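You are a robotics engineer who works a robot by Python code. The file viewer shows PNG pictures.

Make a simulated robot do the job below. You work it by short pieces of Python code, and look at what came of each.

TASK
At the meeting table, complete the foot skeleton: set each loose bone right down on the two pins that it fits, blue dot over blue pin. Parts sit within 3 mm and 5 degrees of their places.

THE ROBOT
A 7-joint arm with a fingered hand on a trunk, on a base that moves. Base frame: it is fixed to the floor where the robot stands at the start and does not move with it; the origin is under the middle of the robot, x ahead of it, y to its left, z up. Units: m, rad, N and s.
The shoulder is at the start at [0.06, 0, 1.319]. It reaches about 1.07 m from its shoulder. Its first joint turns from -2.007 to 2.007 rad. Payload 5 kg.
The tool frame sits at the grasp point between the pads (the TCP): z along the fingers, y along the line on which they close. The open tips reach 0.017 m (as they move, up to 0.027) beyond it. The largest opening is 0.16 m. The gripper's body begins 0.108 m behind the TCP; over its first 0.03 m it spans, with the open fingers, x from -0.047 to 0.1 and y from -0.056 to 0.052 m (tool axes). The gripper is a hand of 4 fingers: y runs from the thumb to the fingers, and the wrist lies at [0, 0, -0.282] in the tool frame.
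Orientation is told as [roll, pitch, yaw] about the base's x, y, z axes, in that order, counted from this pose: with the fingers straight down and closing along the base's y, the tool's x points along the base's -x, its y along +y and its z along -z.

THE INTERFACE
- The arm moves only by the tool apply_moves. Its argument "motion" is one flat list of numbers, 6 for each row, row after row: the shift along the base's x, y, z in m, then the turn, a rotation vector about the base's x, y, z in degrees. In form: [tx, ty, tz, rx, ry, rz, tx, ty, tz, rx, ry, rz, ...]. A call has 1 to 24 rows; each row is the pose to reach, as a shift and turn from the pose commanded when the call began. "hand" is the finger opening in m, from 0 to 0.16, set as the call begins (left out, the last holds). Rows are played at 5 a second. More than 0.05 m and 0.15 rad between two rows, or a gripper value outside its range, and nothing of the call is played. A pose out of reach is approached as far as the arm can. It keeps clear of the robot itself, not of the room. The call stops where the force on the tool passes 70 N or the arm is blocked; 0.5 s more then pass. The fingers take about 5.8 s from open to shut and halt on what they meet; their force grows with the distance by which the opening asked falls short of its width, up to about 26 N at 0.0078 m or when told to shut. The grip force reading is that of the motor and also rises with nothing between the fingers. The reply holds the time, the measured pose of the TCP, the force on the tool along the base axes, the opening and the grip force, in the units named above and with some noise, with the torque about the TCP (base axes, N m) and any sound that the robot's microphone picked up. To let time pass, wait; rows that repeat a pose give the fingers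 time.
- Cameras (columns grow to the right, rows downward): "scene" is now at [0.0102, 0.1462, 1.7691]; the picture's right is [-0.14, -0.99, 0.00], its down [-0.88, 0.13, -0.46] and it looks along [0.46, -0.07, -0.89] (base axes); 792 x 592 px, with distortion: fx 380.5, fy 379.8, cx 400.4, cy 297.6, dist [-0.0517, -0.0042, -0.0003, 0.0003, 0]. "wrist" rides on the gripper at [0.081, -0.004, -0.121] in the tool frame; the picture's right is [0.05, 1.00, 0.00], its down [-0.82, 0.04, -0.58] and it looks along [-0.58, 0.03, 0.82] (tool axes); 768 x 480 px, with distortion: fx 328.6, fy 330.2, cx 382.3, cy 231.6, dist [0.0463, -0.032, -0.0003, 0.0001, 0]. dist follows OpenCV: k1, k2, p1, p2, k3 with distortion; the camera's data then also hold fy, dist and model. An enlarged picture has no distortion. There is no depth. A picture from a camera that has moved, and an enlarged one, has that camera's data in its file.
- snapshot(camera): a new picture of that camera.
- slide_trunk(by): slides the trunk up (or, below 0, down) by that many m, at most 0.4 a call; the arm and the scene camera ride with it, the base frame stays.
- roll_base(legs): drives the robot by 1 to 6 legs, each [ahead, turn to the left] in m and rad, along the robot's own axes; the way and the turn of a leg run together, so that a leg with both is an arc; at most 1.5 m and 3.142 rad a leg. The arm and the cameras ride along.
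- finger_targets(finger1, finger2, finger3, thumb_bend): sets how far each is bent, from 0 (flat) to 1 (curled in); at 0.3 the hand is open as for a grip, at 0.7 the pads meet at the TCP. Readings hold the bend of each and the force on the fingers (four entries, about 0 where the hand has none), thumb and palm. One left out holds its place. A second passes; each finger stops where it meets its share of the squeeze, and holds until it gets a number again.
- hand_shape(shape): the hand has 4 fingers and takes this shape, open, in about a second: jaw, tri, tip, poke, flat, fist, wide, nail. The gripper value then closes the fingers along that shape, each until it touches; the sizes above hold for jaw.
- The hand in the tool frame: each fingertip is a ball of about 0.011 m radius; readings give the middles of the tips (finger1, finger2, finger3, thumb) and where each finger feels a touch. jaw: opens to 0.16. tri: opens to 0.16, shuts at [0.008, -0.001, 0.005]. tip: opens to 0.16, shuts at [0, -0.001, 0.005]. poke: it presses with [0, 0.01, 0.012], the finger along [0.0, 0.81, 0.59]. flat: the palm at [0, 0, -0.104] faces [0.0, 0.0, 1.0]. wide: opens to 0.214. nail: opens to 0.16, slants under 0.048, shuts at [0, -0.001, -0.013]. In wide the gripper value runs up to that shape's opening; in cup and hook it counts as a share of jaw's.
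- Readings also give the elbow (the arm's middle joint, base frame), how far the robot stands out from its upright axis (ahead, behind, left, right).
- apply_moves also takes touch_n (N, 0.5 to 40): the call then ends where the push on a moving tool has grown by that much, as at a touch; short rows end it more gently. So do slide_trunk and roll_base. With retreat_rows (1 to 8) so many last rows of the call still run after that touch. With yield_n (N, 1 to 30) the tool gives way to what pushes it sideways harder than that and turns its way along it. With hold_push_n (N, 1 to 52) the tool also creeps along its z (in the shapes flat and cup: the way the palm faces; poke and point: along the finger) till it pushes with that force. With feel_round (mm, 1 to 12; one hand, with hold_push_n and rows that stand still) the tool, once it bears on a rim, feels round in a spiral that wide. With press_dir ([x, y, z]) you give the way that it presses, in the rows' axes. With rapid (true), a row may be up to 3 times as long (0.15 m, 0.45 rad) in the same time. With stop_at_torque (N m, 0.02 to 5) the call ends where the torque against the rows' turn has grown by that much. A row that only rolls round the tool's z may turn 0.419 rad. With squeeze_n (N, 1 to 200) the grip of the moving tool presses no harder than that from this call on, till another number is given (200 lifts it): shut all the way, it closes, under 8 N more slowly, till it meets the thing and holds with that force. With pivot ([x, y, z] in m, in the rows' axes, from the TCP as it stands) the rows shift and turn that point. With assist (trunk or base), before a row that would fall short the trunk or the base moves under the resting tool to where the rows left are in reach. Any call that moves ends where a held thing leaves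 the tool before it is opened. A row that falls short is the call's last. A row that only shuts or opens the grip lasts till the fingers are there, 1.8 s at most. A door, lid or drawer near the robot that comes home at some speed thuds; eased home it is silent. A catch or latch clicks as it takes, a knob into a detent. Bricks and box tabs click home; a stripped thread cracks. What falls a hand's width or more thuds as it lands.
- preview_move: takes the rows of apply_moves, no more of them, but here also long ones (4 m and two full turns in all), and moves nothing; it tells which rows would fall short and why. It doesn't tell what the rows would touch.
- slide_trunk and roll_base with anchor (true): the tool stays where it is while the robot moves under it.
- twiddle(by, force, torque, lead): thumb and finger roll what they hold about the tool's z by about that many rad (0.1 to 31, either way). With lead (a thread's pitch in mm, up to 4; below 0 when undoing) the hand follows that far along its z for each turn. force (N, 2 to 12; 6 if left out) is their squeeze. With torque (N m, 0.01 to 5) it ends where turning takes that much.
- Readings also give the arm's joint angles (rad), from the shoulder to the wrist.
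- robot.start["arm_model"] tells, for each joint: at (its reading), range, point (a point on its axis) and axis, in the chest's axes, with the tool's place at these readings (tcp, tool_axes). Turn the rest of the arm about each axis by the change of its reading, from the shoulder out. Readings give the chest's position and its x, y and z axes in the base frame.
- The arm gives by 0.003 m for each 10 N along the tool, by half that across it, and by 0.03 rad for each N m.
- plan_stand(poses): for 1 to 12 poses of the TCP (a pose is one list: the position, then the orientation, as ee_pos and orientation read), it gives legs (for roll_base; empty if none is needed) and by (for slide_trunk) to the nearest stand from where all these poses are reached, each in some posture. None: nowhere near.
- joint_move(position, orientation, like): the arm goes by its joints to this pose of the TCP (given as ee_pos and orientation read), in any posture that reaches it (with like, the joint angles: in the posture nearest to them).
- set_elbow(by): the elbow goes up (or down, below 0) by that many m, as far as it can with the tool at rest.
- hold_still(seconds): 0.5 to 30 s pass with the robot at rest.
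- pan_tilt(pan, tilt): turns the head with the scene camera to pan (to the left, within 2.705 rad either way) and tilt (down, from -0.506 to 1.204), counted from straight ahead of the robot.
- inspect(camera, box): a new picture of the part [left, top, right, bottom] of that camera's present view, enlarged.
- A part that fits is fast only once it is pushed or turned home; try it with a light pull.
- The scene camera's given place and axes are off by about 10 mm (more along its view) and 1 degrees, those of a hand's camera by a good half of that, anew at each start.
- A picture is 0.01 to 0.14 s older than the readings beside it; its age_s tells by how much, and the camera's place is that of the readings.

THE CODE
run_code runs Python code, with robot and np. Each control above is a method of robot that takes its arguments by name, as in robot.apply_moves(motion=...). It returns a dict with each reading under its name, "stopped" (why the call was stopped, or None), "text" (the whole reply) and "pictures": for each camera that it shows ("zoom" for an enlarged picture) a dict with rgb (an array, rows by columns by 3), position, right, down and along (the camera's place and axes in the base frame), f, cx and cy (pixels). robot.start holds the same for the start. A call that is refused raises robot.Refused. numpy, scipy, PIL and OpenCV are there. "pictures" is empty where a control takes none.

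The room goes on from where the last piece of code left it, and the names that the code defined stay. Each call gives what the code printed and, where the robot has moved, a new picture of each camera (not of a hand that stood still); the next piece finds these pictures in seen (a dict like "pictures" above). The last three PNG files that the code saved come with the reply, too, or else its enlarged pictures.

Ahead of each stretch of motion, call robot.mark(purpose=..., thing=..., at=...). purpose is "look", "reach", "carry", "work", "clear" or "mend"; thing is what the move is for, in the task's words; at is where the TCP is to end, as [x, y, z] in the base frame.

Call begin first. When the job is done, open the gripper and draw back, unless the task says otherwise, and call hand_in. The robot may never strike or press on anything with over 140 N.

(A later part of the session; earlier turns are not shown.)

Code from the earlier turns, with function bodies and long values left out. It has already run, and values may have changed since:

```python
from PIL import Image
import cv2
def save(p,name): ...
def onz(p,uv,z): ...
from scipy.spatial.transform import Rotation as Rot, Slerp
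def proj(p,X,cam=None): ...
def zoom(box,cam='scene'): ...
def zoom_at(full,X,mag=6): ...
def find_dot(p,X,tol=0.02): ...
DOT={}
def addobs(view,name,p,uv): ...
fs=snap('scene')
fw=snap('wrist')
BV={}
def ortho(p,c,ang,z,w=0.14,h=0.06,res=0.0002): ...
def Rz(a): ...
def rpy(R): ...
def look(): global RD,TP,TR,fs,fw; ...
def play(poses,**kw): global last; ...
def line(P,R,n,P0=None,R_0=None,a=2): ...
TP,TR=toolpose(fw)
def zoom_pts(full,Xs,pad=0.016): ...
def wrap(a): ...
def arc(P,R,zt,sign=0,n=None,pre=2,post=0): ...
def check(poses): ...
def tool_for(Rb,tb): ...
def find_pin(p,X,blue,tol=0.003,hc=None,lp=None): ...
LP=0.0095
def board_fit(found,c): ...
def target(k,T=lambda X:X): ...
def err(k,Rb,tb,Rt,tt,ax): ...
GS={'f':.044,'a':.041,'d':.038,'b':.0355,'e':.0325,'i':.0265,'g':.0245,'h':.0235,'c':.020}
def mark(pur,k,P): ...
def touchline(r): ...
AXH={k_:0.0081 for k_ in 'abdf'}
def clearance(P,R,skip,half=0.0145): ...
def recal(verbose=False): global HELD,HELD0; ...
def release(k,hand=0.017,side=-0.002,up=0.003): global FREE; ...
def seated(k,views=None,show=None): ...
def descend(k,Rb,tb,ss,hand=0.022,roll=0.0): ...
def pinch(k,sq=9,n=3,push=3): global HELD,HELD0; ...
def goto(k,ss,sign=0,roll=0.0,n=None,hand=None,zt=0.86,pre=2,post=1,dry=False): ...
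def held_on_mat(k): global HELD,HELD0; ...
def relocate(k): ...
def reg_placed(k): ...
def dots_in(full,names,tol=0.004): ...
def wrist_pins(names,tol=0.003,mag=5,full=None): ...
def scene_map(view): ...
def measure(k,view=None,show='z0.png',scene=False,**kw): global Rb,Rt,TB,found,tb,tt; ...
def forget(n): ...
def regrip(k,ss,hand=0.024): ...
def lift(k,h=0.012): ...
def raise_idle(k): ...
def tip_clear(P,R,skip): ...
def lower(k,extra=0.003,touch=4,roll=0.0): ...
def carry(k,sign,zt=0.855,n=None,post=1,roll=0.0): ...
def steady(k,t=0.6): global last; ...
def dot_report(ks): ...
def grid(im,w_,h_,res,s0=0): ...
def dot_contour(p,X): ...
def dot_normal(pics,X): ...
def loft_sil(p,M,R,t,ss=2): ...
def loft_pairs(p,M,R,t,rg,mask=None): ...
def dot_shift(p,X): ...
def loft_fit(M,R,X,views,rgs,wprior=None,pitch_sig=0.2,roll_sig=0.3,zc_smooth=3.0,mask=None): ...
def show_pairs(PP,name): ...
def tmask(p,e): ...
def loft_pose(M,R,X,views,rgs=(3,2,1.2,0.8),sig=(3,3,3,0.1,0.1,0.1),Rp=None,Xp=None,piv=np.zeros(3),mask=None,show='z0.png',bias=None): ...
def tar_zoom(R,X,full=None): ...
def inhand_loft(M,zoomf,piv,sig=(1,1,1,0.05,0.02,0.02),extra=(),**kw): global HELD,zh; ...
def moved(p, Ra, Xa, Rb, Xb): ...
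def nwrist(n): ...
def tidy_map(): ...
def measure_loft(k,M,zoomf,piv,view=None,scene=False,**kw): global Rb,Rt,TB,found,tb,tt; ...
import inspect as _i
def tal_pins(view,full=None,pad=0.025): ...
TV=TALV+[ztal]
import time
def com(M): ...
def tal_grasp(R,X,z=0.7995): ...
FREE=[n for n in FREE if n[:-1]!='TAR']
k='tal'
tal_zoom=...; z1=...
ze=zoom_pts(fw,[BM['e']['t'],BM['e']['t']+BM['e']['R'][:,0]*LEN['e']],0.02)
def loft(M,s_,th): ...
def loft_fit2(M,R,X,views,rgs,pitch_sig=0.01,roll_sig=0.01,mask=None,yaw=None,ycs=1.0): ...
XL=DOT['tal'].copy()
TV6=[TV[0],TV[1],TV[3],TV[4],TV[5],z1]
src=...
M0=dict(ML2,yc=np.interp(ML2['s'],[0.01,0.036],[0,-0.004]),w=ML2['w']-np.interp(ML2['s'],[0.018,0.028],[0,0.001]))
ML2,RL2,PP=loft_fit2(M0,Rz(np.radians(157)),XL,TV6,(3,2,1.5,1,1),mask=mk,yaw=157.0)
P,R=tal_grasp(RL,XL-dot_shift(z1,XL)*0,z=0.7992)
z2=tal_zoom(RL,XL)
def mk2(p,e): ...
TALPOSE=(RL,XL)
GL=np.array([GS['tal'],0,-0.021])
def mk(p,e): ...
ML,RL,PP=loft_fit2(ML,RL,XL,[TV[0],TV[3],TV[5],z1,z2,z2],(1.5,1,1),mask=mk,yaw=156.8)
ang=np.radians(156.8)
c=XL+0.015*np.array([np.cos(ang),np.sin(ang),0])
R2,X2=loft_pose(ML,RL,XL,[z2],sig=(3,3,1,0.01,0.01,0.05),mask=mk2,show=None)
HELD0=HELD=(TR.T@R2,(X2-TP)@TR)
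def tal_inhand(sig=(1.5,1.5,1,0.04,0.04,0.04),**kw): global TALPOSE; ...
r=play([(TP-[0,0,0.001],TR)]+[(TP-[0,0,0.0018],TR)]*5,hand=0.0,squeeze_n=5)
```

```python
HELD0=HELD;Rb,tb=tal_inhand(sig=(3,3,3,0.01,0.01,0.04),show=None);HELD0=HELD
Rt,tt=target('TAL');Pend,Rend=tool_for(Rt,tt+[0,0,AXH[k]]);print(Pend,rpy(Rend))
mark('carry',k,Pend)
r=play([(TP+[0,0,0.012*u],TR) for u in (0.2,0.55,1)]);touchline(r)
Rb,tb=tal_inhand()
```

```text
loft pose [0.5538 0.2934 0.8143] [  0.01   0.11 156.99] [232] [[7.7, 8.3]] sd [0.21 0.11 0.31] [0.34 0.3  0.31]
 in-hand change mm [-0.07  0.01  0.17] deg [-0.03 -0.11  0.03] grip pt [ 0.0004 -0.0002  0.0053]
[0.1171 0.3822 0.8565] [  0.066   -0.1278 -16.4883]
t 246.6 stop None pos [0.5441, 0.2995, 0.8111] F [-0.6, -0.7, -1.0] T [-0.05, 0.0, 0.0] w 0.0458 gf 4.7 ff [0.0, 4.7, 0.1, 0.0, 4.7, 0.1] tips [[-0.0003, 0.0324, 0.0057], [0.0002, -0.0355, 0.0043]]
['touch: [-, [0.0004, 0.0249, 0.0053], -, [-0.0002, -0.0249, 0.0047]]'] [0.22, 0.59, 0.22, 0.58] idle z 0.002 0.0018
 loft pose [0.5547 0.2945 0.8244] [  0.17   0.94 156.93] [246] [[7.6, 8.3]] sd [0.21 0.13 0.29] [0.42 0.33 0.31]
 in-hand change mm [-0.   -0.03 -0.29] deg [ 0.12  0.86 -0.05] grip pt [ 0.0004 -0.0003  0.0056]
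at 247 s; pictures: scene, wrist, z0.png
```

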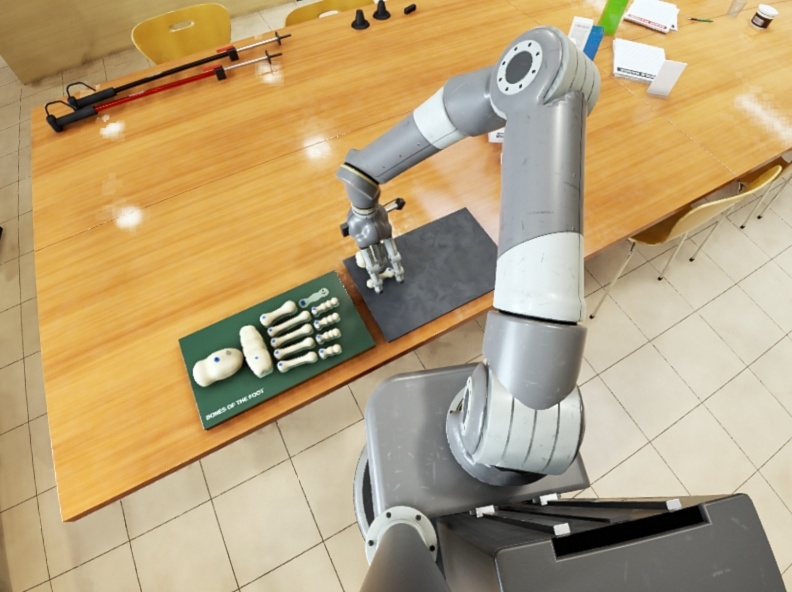

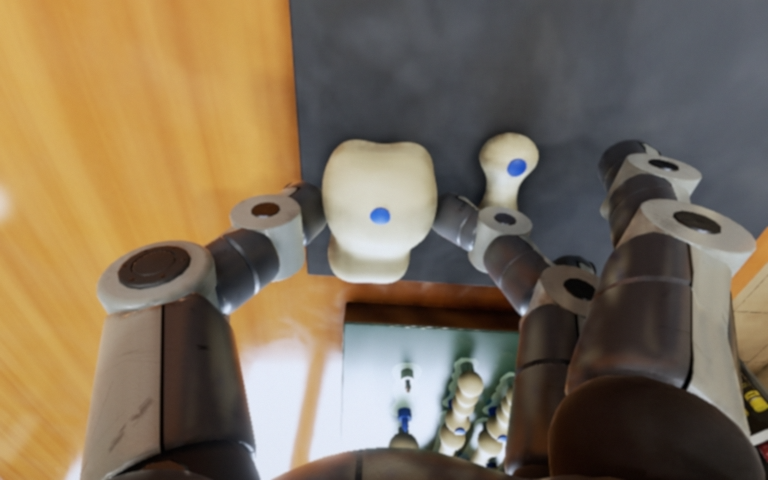

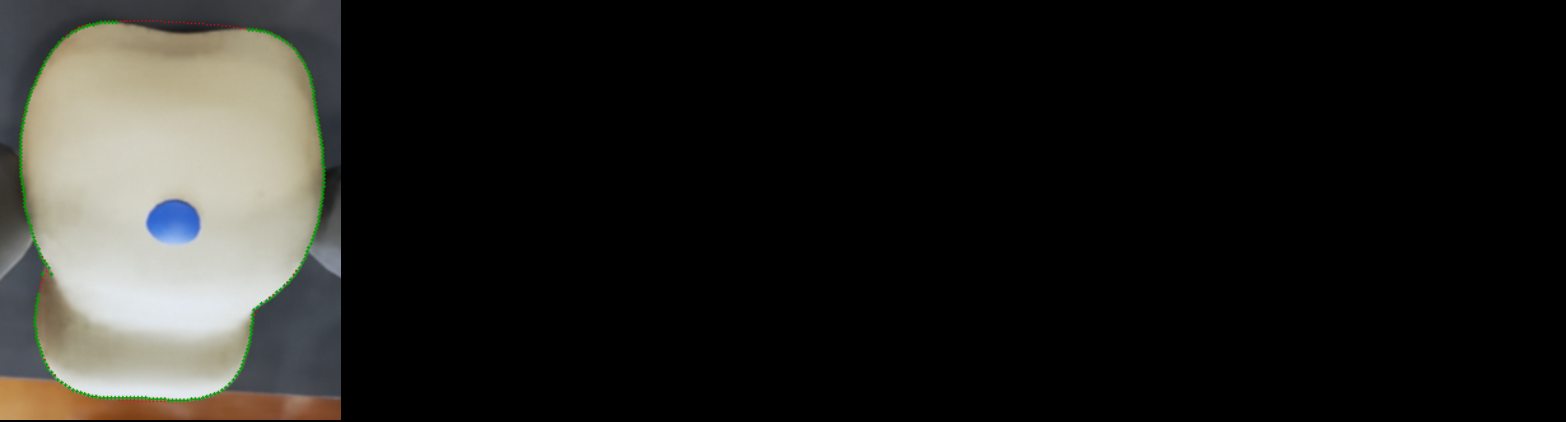

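```python
H1=HELD;time.sleep(1.0);look();Rb,tb=tal_inhand(show=None)
dr=np.degrees(Rot.from_matrix(H1[0].T@HELD[0]).magnitude());print(dr,RD.get('time_s'))
Rt,tt=target('TAL');P,R=tool_for(Rt,tt+Rt[:,0]*0.055+[0,0,AXH[k]+LP+0.015]);poses=arc(P,R,0.885,-1,n=23,pre=1,post=0)
if dr<0.6 and 'every row is in reach' in check(poses):
    r=play(poses);touchline(r);print(r['joint angles'])
    Rb,tb=tal_inhand();z=zoom_pts(fw,[DOT['TALb'],DOT['TALs']],0.04);save(z,'zt.png')
```

```text
loft pose [0.5547 0.2945 0.8244] [  0.15   0.91 156.9 ] [250] [[7.6, 8.3]] sd [0.21 0.13 0.29] [0.42 0.33 0.31]
 in-hand change mm [ 0.01 -0.01  0.01] deg [-0.02 -0.03 -0.03] grip pt [ 0.0004 -0.0003  0.0056]
0.04869031594839111 None
rows 24 max step 0.031 0.139
every row is in reach
fingertips at the last pose, as now bent (base frame): [[0.17, 0.472, 0.88], [0.18, 0.398, 0.877], [0.228, 0.455, 0.881], [0.16, 0.332, 0.879]]
t 251.8 stop None pos [0.1708, 0.3676, 0.8833] F [0.1, -0.8, -1.5] T [-0.03, 0.0, -0.03] w 0.0458 gf 5.1 ff [0.0, 4.6, 0.0, 0.0, 4.7, 0.0] tips [[-0.0003, 0.0324, 0.0057], [0.0002, -0.0355, 0.0043]]
['touch: [-, [0.0007, 0.0249, 0.006], -, [0.0001, -0.0247, 0.0051]]'] [0.22, 0.59, 0.22, 0.58] idle z 0.002 0.0018
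[-0.675, 0.754, 0.417, 1.799, -0.675, 0.812, 0.66]
 loft pose [0.1593 0.3705 0.8984] [ -0.14   0.07 -17.05] [233] [[8.1, 8.3]] sd [0.24 0.13 0.33] [0.45 0.35 0.35]
 in-hand change mm [ 0.05  0.   -0.11] deg [ 0.02 -0.06 -0.23] grip pt [ 0.0004 -0.0003  0.0057]
at 252 s; pictures: scene, wrist, z0.png, zt.png
```

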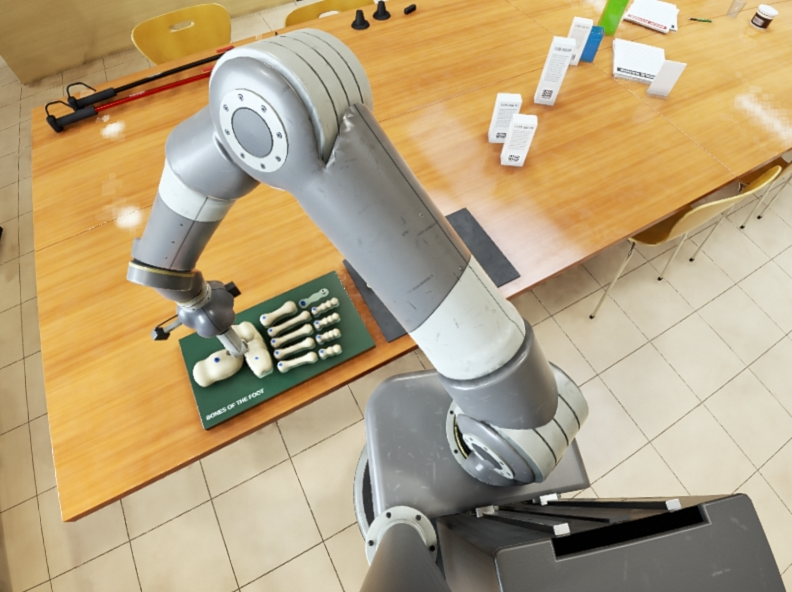

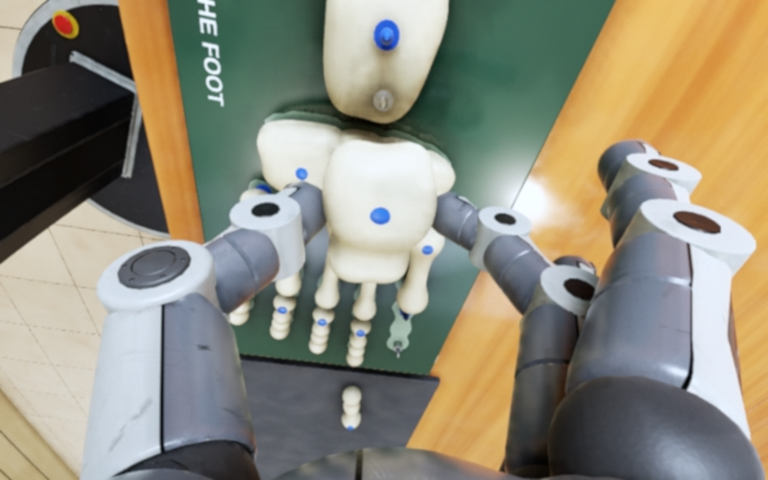

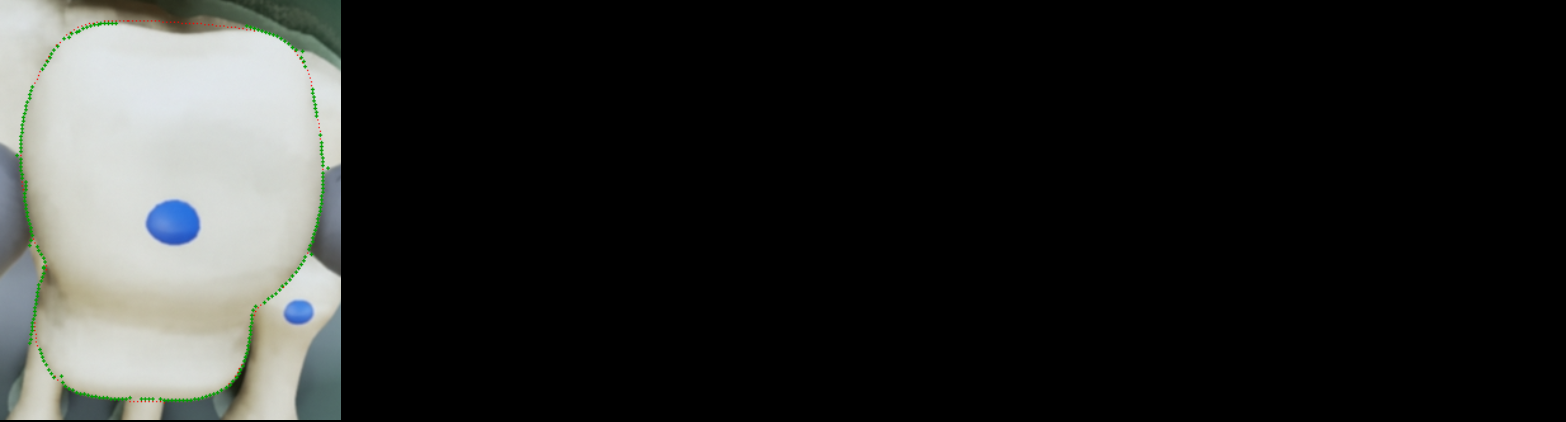

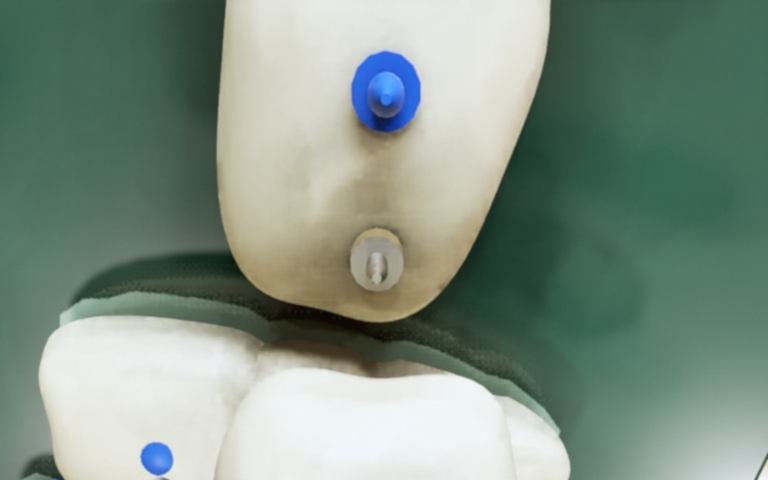

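```python
def dots_in(full,names,tol=0.004):
    out={}
    for n in names:
        z=zoom_at(full,DOT[n],6)
        if z is None: continue
        f=find_dot(z,DOT[n],tol);lo,hi={'Ptar':(6.7,8.6),'Ptal':(7.2,9.2)}.get(n,(7.9,9.7))
        if f is not None and min(f[1])>lo and max(f[1])<hi: out[n]=(z,f[0],1.0,f[0]*0)
        elif f is not None: print('  rej',n,f[1])
    return out
found=wrist_pins(FREE,0.004)
for n in ('TALb','TALs'):
    z=zoom_at(fw,DOT[n],6);f=find_pin(z,DOT[n],n[-1]=='b',0.004,hc=0.003);print(n,f);found[n]=(z,*f)
ims=[]
for n in ('TALb','TALs'):
    z,uv=found[n][:2];im=z['rgb'].copy();X=onz(z,uv,DOT[n][2]);a=np.linspace(0,2*np.pi,60);r_=0.006 if n[-1]=='b' else 0.005
    for u in proj(z,np.r_[X+r_*np.c_[np.cos(a),np.sin(a),0*a],[X+[0,0,LP]]]): cv2.circle(im,tuple(np.int32(np.round(u))),1,(255,0,0),-1)
    ims.append(im)
Image.fromarray(np.hstack(ims)).save('a.png')
TB=board_fit(found,DOT['TALb'])
ztxt=zoom([170,0,260,125],'wrist');fw28=fw;save(ztxt,'b.png')
```

```text
rej Ph [8.3 9.8]
  rej Pg [8.4 9.9]
  rej Pi [8.3 9.9]
TALb (array([388.1254, 213.2865]), 0.987467348575592, array([ 0.312 , -0.7793]))
TALs (array([389.2321, 224.1311]), 0.9222015142440796, array([ 0.4558, -1.1979]))
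 board shift mm [-0.57  0.48 -0.71] deg 0.01 {'T1s': 0.08, 'Pj': 0.02, 'Ptar': 0.26, 'TALb': 0.06, 'TALs': 0.32}
at 252 s; pictures: a.png, b.png
```

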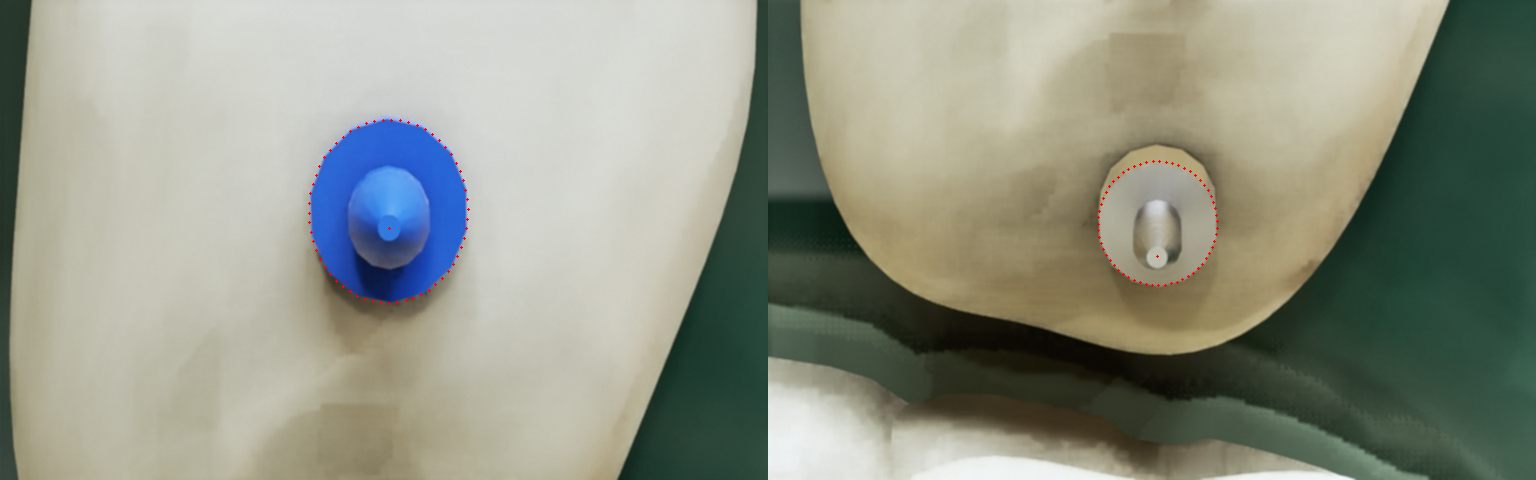

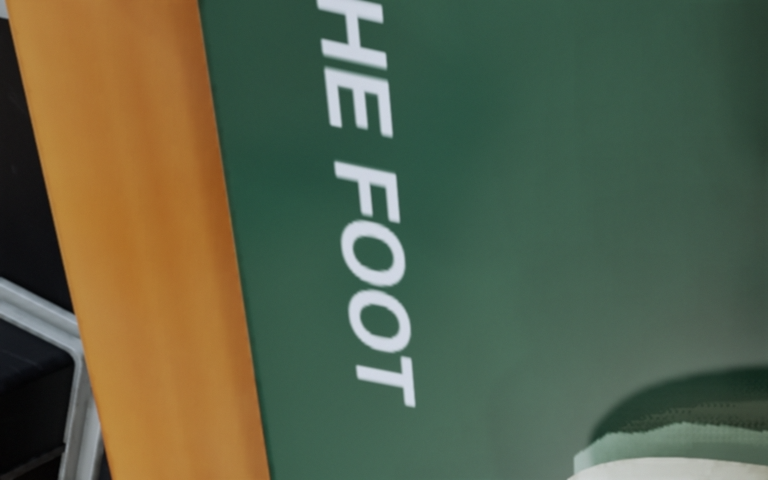

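```python
for n,v in found.items(): addobs('w28',n,v[0],v[1])
fo=wrist_pins(FREE,0.003,7,fs);z=zoom_at(fs,DOT['TALb'],7);f=find_pin(z,DOT['TALb'],True,0.003,hc=0.003);print(f)
if f is not None and f[1]>0.93: fo['TALb']=(z,*f)
for n,v in fo.items(): addobs('s24',n,v[0],v[1])
print(list(fo));recal();look();tidy_map()
TB28=TB=board_fit(found,DOT['TALb']);Rt,tt=target('TAL',TB);print(DOT['TALb'],DOT['TALs'],DOT['Ptar'],rpy(Rt@np.diag([-1,1,-1])))
R_,t_=target('TAR');print('block dot rel pin',(DOT['Ptar']-t_)@R_*1000)
Rb,tb=tal_inhand(show=None)
P,R=tool_for(Rt,tt+[0,0,AXH[k]+LP+0.004])
poses=[(np.r_[(TP+(P-TP)*u)[:2],TP[2]+(P[2]-TP[2])*v],Rr) for u,v,(_,Rr) in zip((0.15,0.45,0.75,0.94,1,1),(0.03,0.15,0.35,0.6,0.85,1),line(P,R,6))]
r=play(poses);touchline(r)
Rb,tb=tal_inhand();found=wrist_pins(FREE,0.004);print(list(found))
Rt0,tt0=target('TAL');err(k,Rb,tb,Rt0,tt0,AXH[k])
if len(found)>=2: TB=board_fit(found,DOT['TALb']);Rt,tt=target('TAL',TB);err(k,Rb,tb,Rt,tt,AXH[k])
```

```text
(array([403.3842, 289.6472]), 0.968597948551178, array([0.0816, 0.0556]))
['T1b', 'T1s', 'Pj', 'Pf', 'Pa', 'Pd', 'Pb', 'Pc', 'Ph', 'Pg', 'Pi', 'Ptar', 'TALb']
scene [-2.01 12.65 -9.08  6.43  3.58  1.08] [0.9  0.89 0.7  0.88 0.89 0.61]
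wrist [ 0.72  3.26 -6.19  0.65  0.55 -5.41] [0.19 0.35 0.42 0.82 0.75 0.64] rms 0.051 gap res [ 0.825  -0.1275] cam in tool [ 0.0822 -0.003  -0.1277]
 board shift mm [-0.51  0.41 -0.63] deg 0.00 {'T1s': 0.04, 'Pj': 0.02, 'Ptar': 0.02, 'TALb': 0.05, 'TALs': 0.06}
[0.1061 0.3853 0.8359] [0.1329 0.3773 0.8361] [0.1643 0.3192 0.8288] [  0.       0.     -16.4798]
block dot rel pin [ 0.0528 -0.3413 30.4364]
 loft pose [0.1593 0.3704 0.8983] [ -0.06   0.06 -17.06] [229] [[8.1, 8.3]] sd [0.25 0.13 0.34] [0.45 0.36 0.36]
 in-hand change mm [ 0.    0.02 -0.01] deg [ 0.08 -0.   -0.02] grip pt [ 0.0004 -0.0003  0.0057]
t 253.6 stop None pos [0.1162, 0.3817, 0.8693] F [-0.7, -0.3, -1.8] T [0.0, 0.01, -0.02] w 0.0458 gf 5.3 ff [0.1, 4.6, 0.0, 0.0, 4.7, 0.0] tips [[-0.0003, 0.0324, 0.0057], [0.0002, -0.0355, 0.0043]]
['touch: [-, [0.0012, 0.0258, 0.0061], -, [0.0003, -0.025, 0.0049]]'] [0.22, 0.59, 0.22, 0.58] idle z 0.002 0.0018
 loft pose [0.1064 0.3844 0.8847] [  0.26   0.31 -16.25] [237] [[8.0, 8.3]] sd [0.24 0.13 0.33] [0.43 0.4  0.35]
 in-hand change mm [ 0.11  0.03 -0.14] deg [0.01 0.01 0.09] grip pt [ 0.0003 -0.0002  0.0058]
  rej Pc [ 8.3 10.2]
  rej Ph [ 8.3 10.2]
  rej Pg [ 8.4 10.2]
  rej Pi [ 8.4 10.3]
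  rej Ptar [4.4 9. ]
['T1s', 'Pj', 'Pf', 'Pa', 'Pd']
 hole-pin (along,side,up) mm [ 0.35 -0.62 12.72]
 hole-pin (along,side,up) mm [ 0.35 -0.51 12.57]
 rpy err [0.26 0.31 0.23]
 board shift mm [ 0.28  0.21 -0.58] deg 0.04 {'T1s': 0.04, 'Pj': 0.07, 'Pf': 0.02, 'Pa': 0.05, 'Pd': 0.09}
 hole-pin (along,side,up) mm [ 0.14 -0.9  13.3 ]
 hole-pin (along,side,up) mm [ 0.14 -0.81 13.15]
 rpy err [0.26 0.31 0.19]
at 254 s; pictures: scene, wrist, z0.png
```

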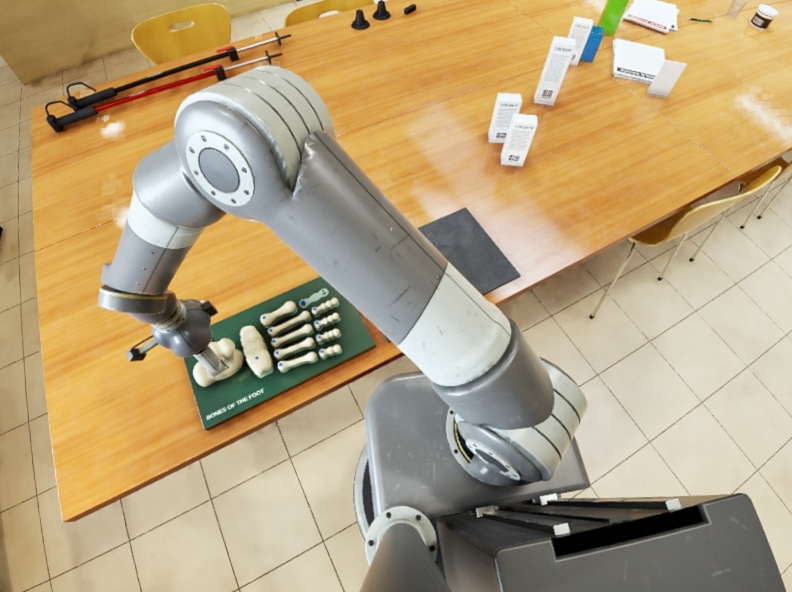

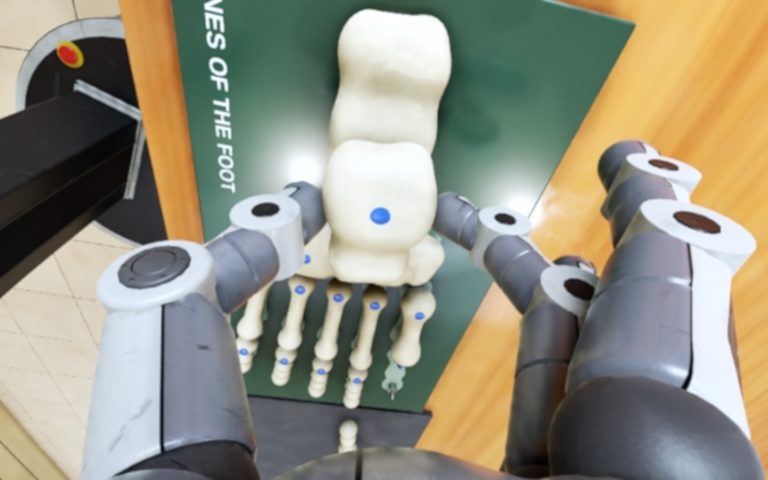

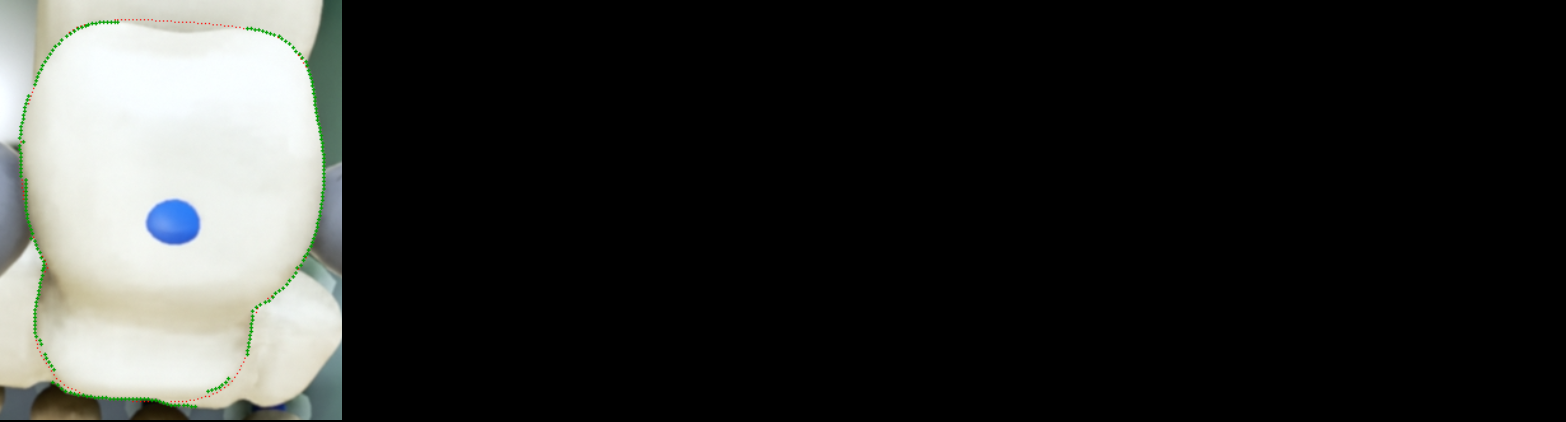

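```python
r=lower(k,extra=0.004,touch=3.5)
Rb,tb=tal_inhand(sig=(1.5,1.5,1.5,0.06,0.1,0.06));found=wrist_pins(FREE,0.004)
TB=board_fit(found,DOT['TALb']);Rt,tt=target('TAL',TB);err(k,Rb,tb,Rt,tt,AXH[k])
save(zoom_pts(fs,[DOT['TALb'],DOT['TALs']],0.06),'zs.png')
```

```text
t 255.8 stop stopped in row 8: the force on the tool changed by as much as was asked; the commanded pose now lies on the row's line, as far along as the tool got pos [0.1172, 0.3822, 0.8636] F [0.2, 0.7, -1.0] T [-0.01, -0.07, -0.01] w 0.0463 gf 4.7 ff [0.1, 5.0, 0.0, 0.1, 5.0, 0.0] tips [[-0.0003, 0.0324, 0.0057], [0.0002, -0.0355, 0.0043]]
['touch: [-, [0.0007, 0.0249, 0.0065], -, [0.0008, -0.025, 0.0051]]'] [0.22, 0.59, 0.22, 0.58] idle z 0.002 0.0018
 loft pose [0.1037 0.385  0.8776] [  0.17  -4.03 -16.09] [238] [[8.1, 8.4]] sd [0.22 0.13 0.36] [0.46 0.37 0.36]
 in-hand change mm [-0.17 -0.05 -0.13] deg [ 0.43 -3.91  0.18] grip pt [ 0.0004 -0.0003  0.006 ]
  rej Pc [ 6.1 10.8]
  rej Ph [ 8.4 10.4]
  rej Pg [ 8.4 10.4]
  rej Pi [ 8.4 10.3]
  rej Ptar [4.  8.7]
 board shift mm [ 0.02 -1.   -0.28] deg 0.03 {'T1s': 0.13, 'Pj': 0.05, 'Pf': 0.02, 'Pa': 0.13, 'Pd': 0.06}
 hole-pin (along,side,up) mm [-0.01  0.15  5.95]
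 hole-pin (along,side,up) mm [-0.08  0.32  7.92]
 rpy err [ 0.17 -4.03  0.36]
at 256 s; pictures: scene, wrist, z0.png, zs.png
```

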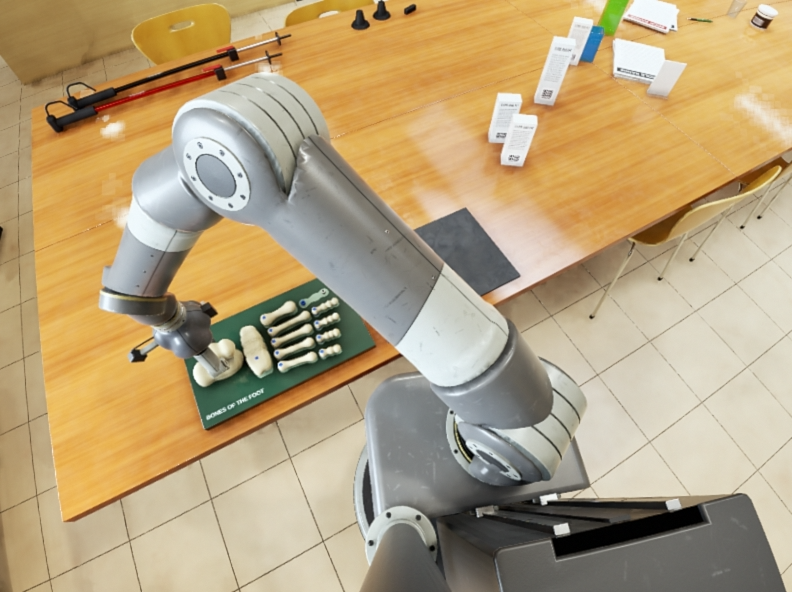

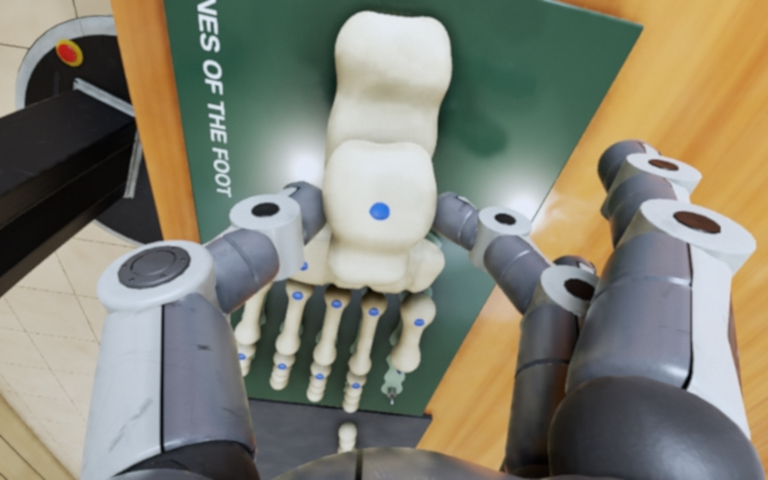

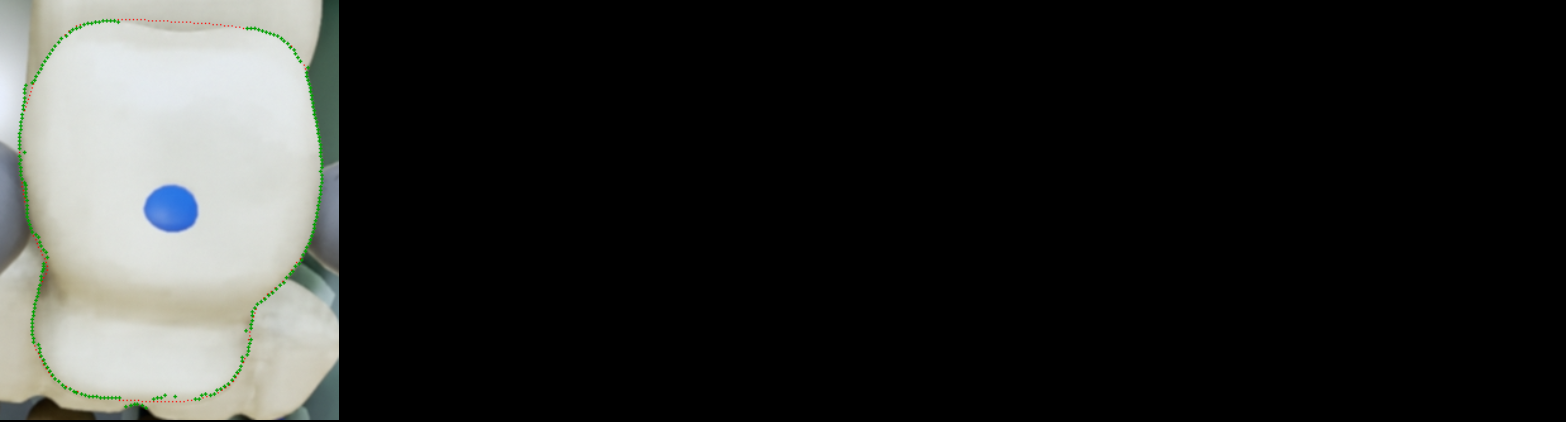

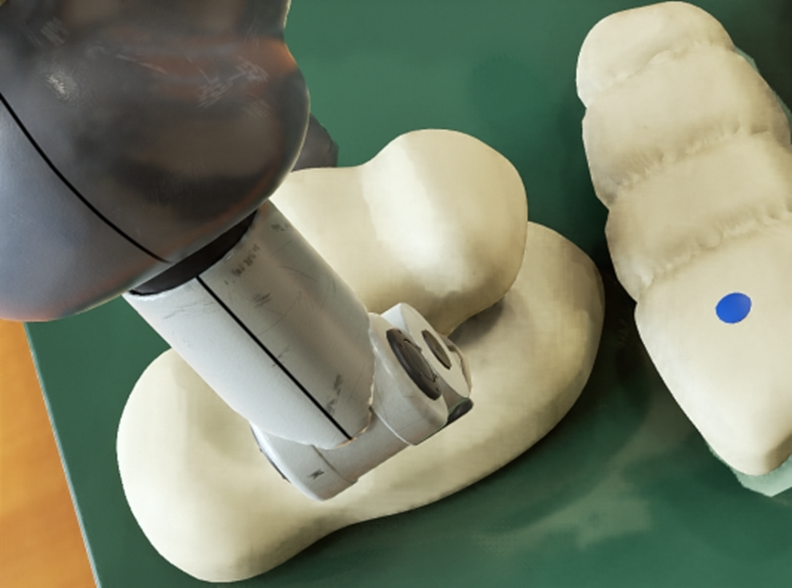

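```python
def tal_meas(show='z0.png'):
    global Rb,tb,Rt,tt,TB,found,HELD0
    Rb,tb=tal_inhand(sig=(1.5,1.5,1.5,0.06,0.15,0.06),show=show);HELD0=HELD;found=wrist_pins(FREE,0.004)
    TB=board_fit(found,DOT['TALb']);Rt,tt=target('TAL',TB);err(k,Rb,tb,Rt,tt,AXH[k])
def tal_pose(along,side,up,pitch=0,yaw=0):
    Rr=Rt@Rot.from_euler('yz',[pitch,yaw],degrees=True).as_matrix()
    return tool_for(Rr,tt+Rt@np.array([along,side,up])/1000+Rr[:,2]*AXH[k])
poses=[tal_pose(0.1,0.1,5.95,-2.9,0.3),tal_pose(0.2,0.1,5.95,-1.7,0.3),tal_pose(0.3,0.1,5.9,-0.5,0.3)]+[tal_pose(0.3,0.1,u,0,0.3) for u in np.arange(5.0,-4.1,-1.125)]
r=play(poses,touch_n=3.5);touchline(r);tal_meas()
```

```text
t 257.6 stop stopped in row 6: the force on the tool changed by as much as was asked; the commanded pose now lies on the row's line, as far along as the tool got pos [0.1178, 0.3835, 0.8623] F [-0.6, -0.7, -0.4] T [0.0, -0.03, -0.01] w 0.0463 gf 5.0 ff [0.1, 5.1, 0.0, 0.0, 5.2, 0.1] tips [[-0.0003, 0.0324, 0.0057], [0.0002, -0.0355, 0.0043]]
['touch: [-, [0.0009, 0.0255, 0.0055], -, [0.0006, -0.0263, 0.0053]]'] [0.22, 0.59, 0.22, 0.58] idle z 0.002 0.0018
 loft pose [0.1041 0.3852 0.878 ] [  0.1   -2.92 -16.39] [240] [[8.0, 8.3]] sd [0.21 0.13 0.37] [0.47 0.38 0.38]
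 in-hand change mm [-0.28 -0.07  0.27] deg [ 0.08 -2.76  0.29] grip pt [ 0.0007 -0.0004  0.0057]
  rej Pb [5.2 9.3]
  rej Ph [ 8.4 10.2]
  rej Pg [ 8.4 10.2]
  rej Pi [ 8.4 10.3]
  rej Ptar [6.1 8.6]
 board shift mm [-0.79 -0.66 -0.3 ] deg -0.07 {'T1s': 0.02, 'Pj': 0.06, 'Pf': 0.01, 'Pa': 0.07, 'Pd': 0.01}
 hole-pin (along,side,up) mm [0.53 0.33 6.31]
 hole-pin (along,side,up) mm [0.49 0.41 7.74]
 rpy err [ 0.1  -2.92  0.16]
at 258 s; pictures: scene, wrist, z0.png
```

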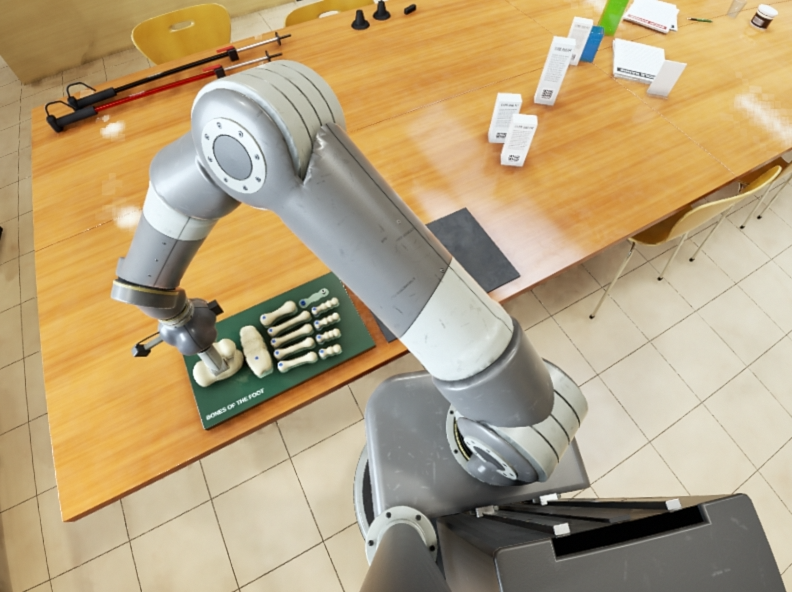

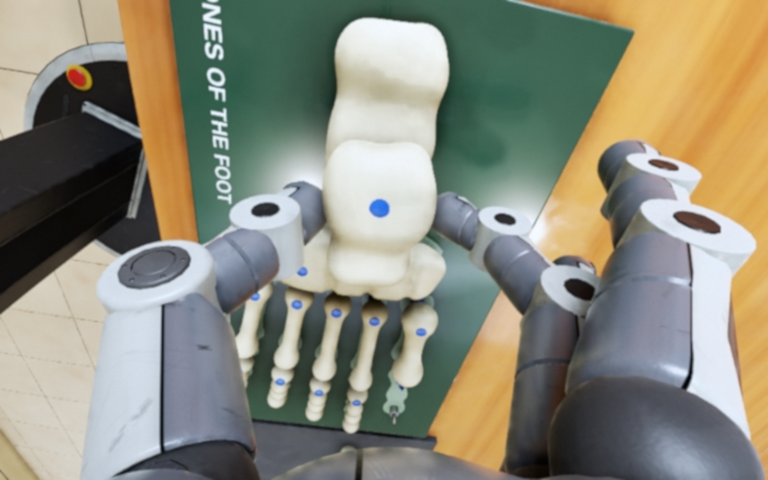

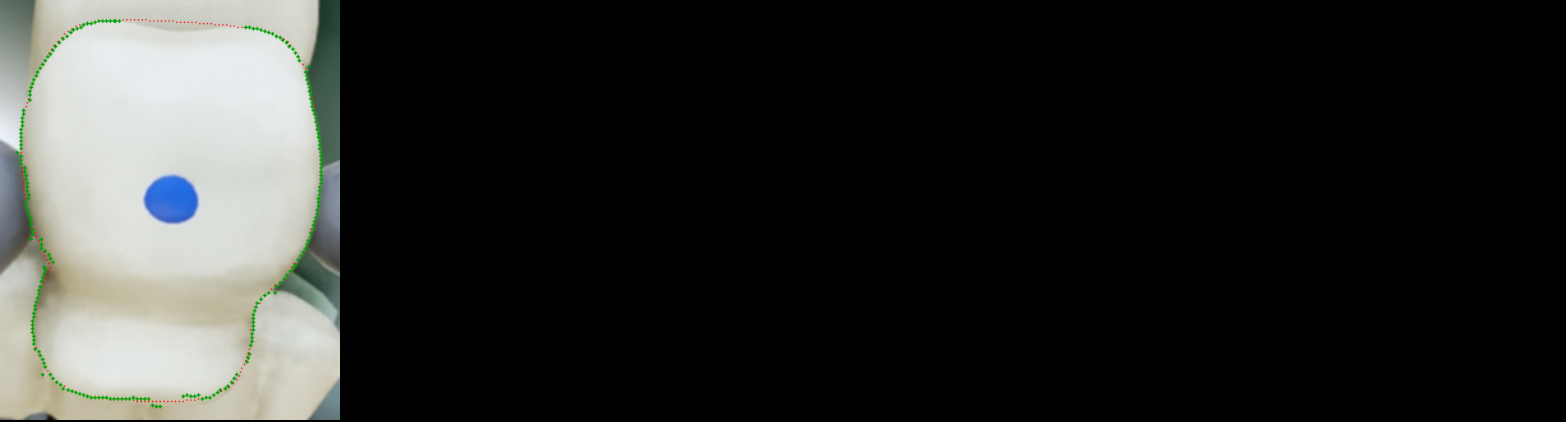

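```python
Pend,_=tal_pose(0,0,0,0,4);mark('work',k,Pend)
poses=[tal_pose(0.4,0.35,6.9,-2.9,1.5),tal_pose(0.3,0.4,7.0,-2.9,3.0),tal_pose(0.3,0.4,6.8,-2.9,4.2)]+[tal_pose(0.3,0.4,u,np.interp(u,[0,4.5],[0,-2.9]),4.2) for u in np.arange(6.0,-4.1,-1.0)]
r=play(poses,touch_n=3.0);touchline(r);tal_meas()
```

```text
t 261.0 stop stopped in row 14: the force on the tool changed by as much as was asked; the commanded pose now lies on the row's line, as far along as the tool got pos [0.1176, 0.3835, 0.8545] F [-1.7, 1.2, 0.0] T [0.0, 0.01, 0.01] w 0.0463 gf 5.4 ff [0.0, 5.2, 0.0, 0.1, 4.4, 0.0] tips [[-0.0003, 0.0324, 0.0057], [0.0002, -0.0355, 0.0043]]
['touch: [-, [0.0012, 0.0254, 0.006], -, [-0.0004, -0.0256, 0.0046]]'] [0.22, 0.59, 0.22, 0.58] idle z 0.002 0.0018
 loft pose [0.1055 0.3848 0.8706] [  0.51   0.87 -11.52] [224] [[7.9, 8.2]] sd [0.23 0.13 0.41] [0.49 0.4  0.42]
 in-hand change mm [-0.07  0.4  -0.1 ] deg [0.38 1.07 0.41] grip pt [0.0008 0.     0.0058]
  rej Ph [ 8.4 10.2]
  rej Pg [ 8.4 10.3]
  rej Pi [ 8.4 10.3]
  rej Ptar [5.  8.4]
 board shift mm [-0.86 -0.67 -0.33] deg -0.00 {'T1s': 0.17, 'Pj': 0.06, 'Pf': 0.04, 'Pa': 0.06, 'Pd': 0.05}
 hole-pin (along,side,up) mm [-0.34  0.56 -1.03]
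 hole-pin (along,side,up) mm [-0.45  2.98 -1.45]
 rpy err [0.51 0.87 4.96]
at 261 s; pictures: scene, wrist, z0.png
```

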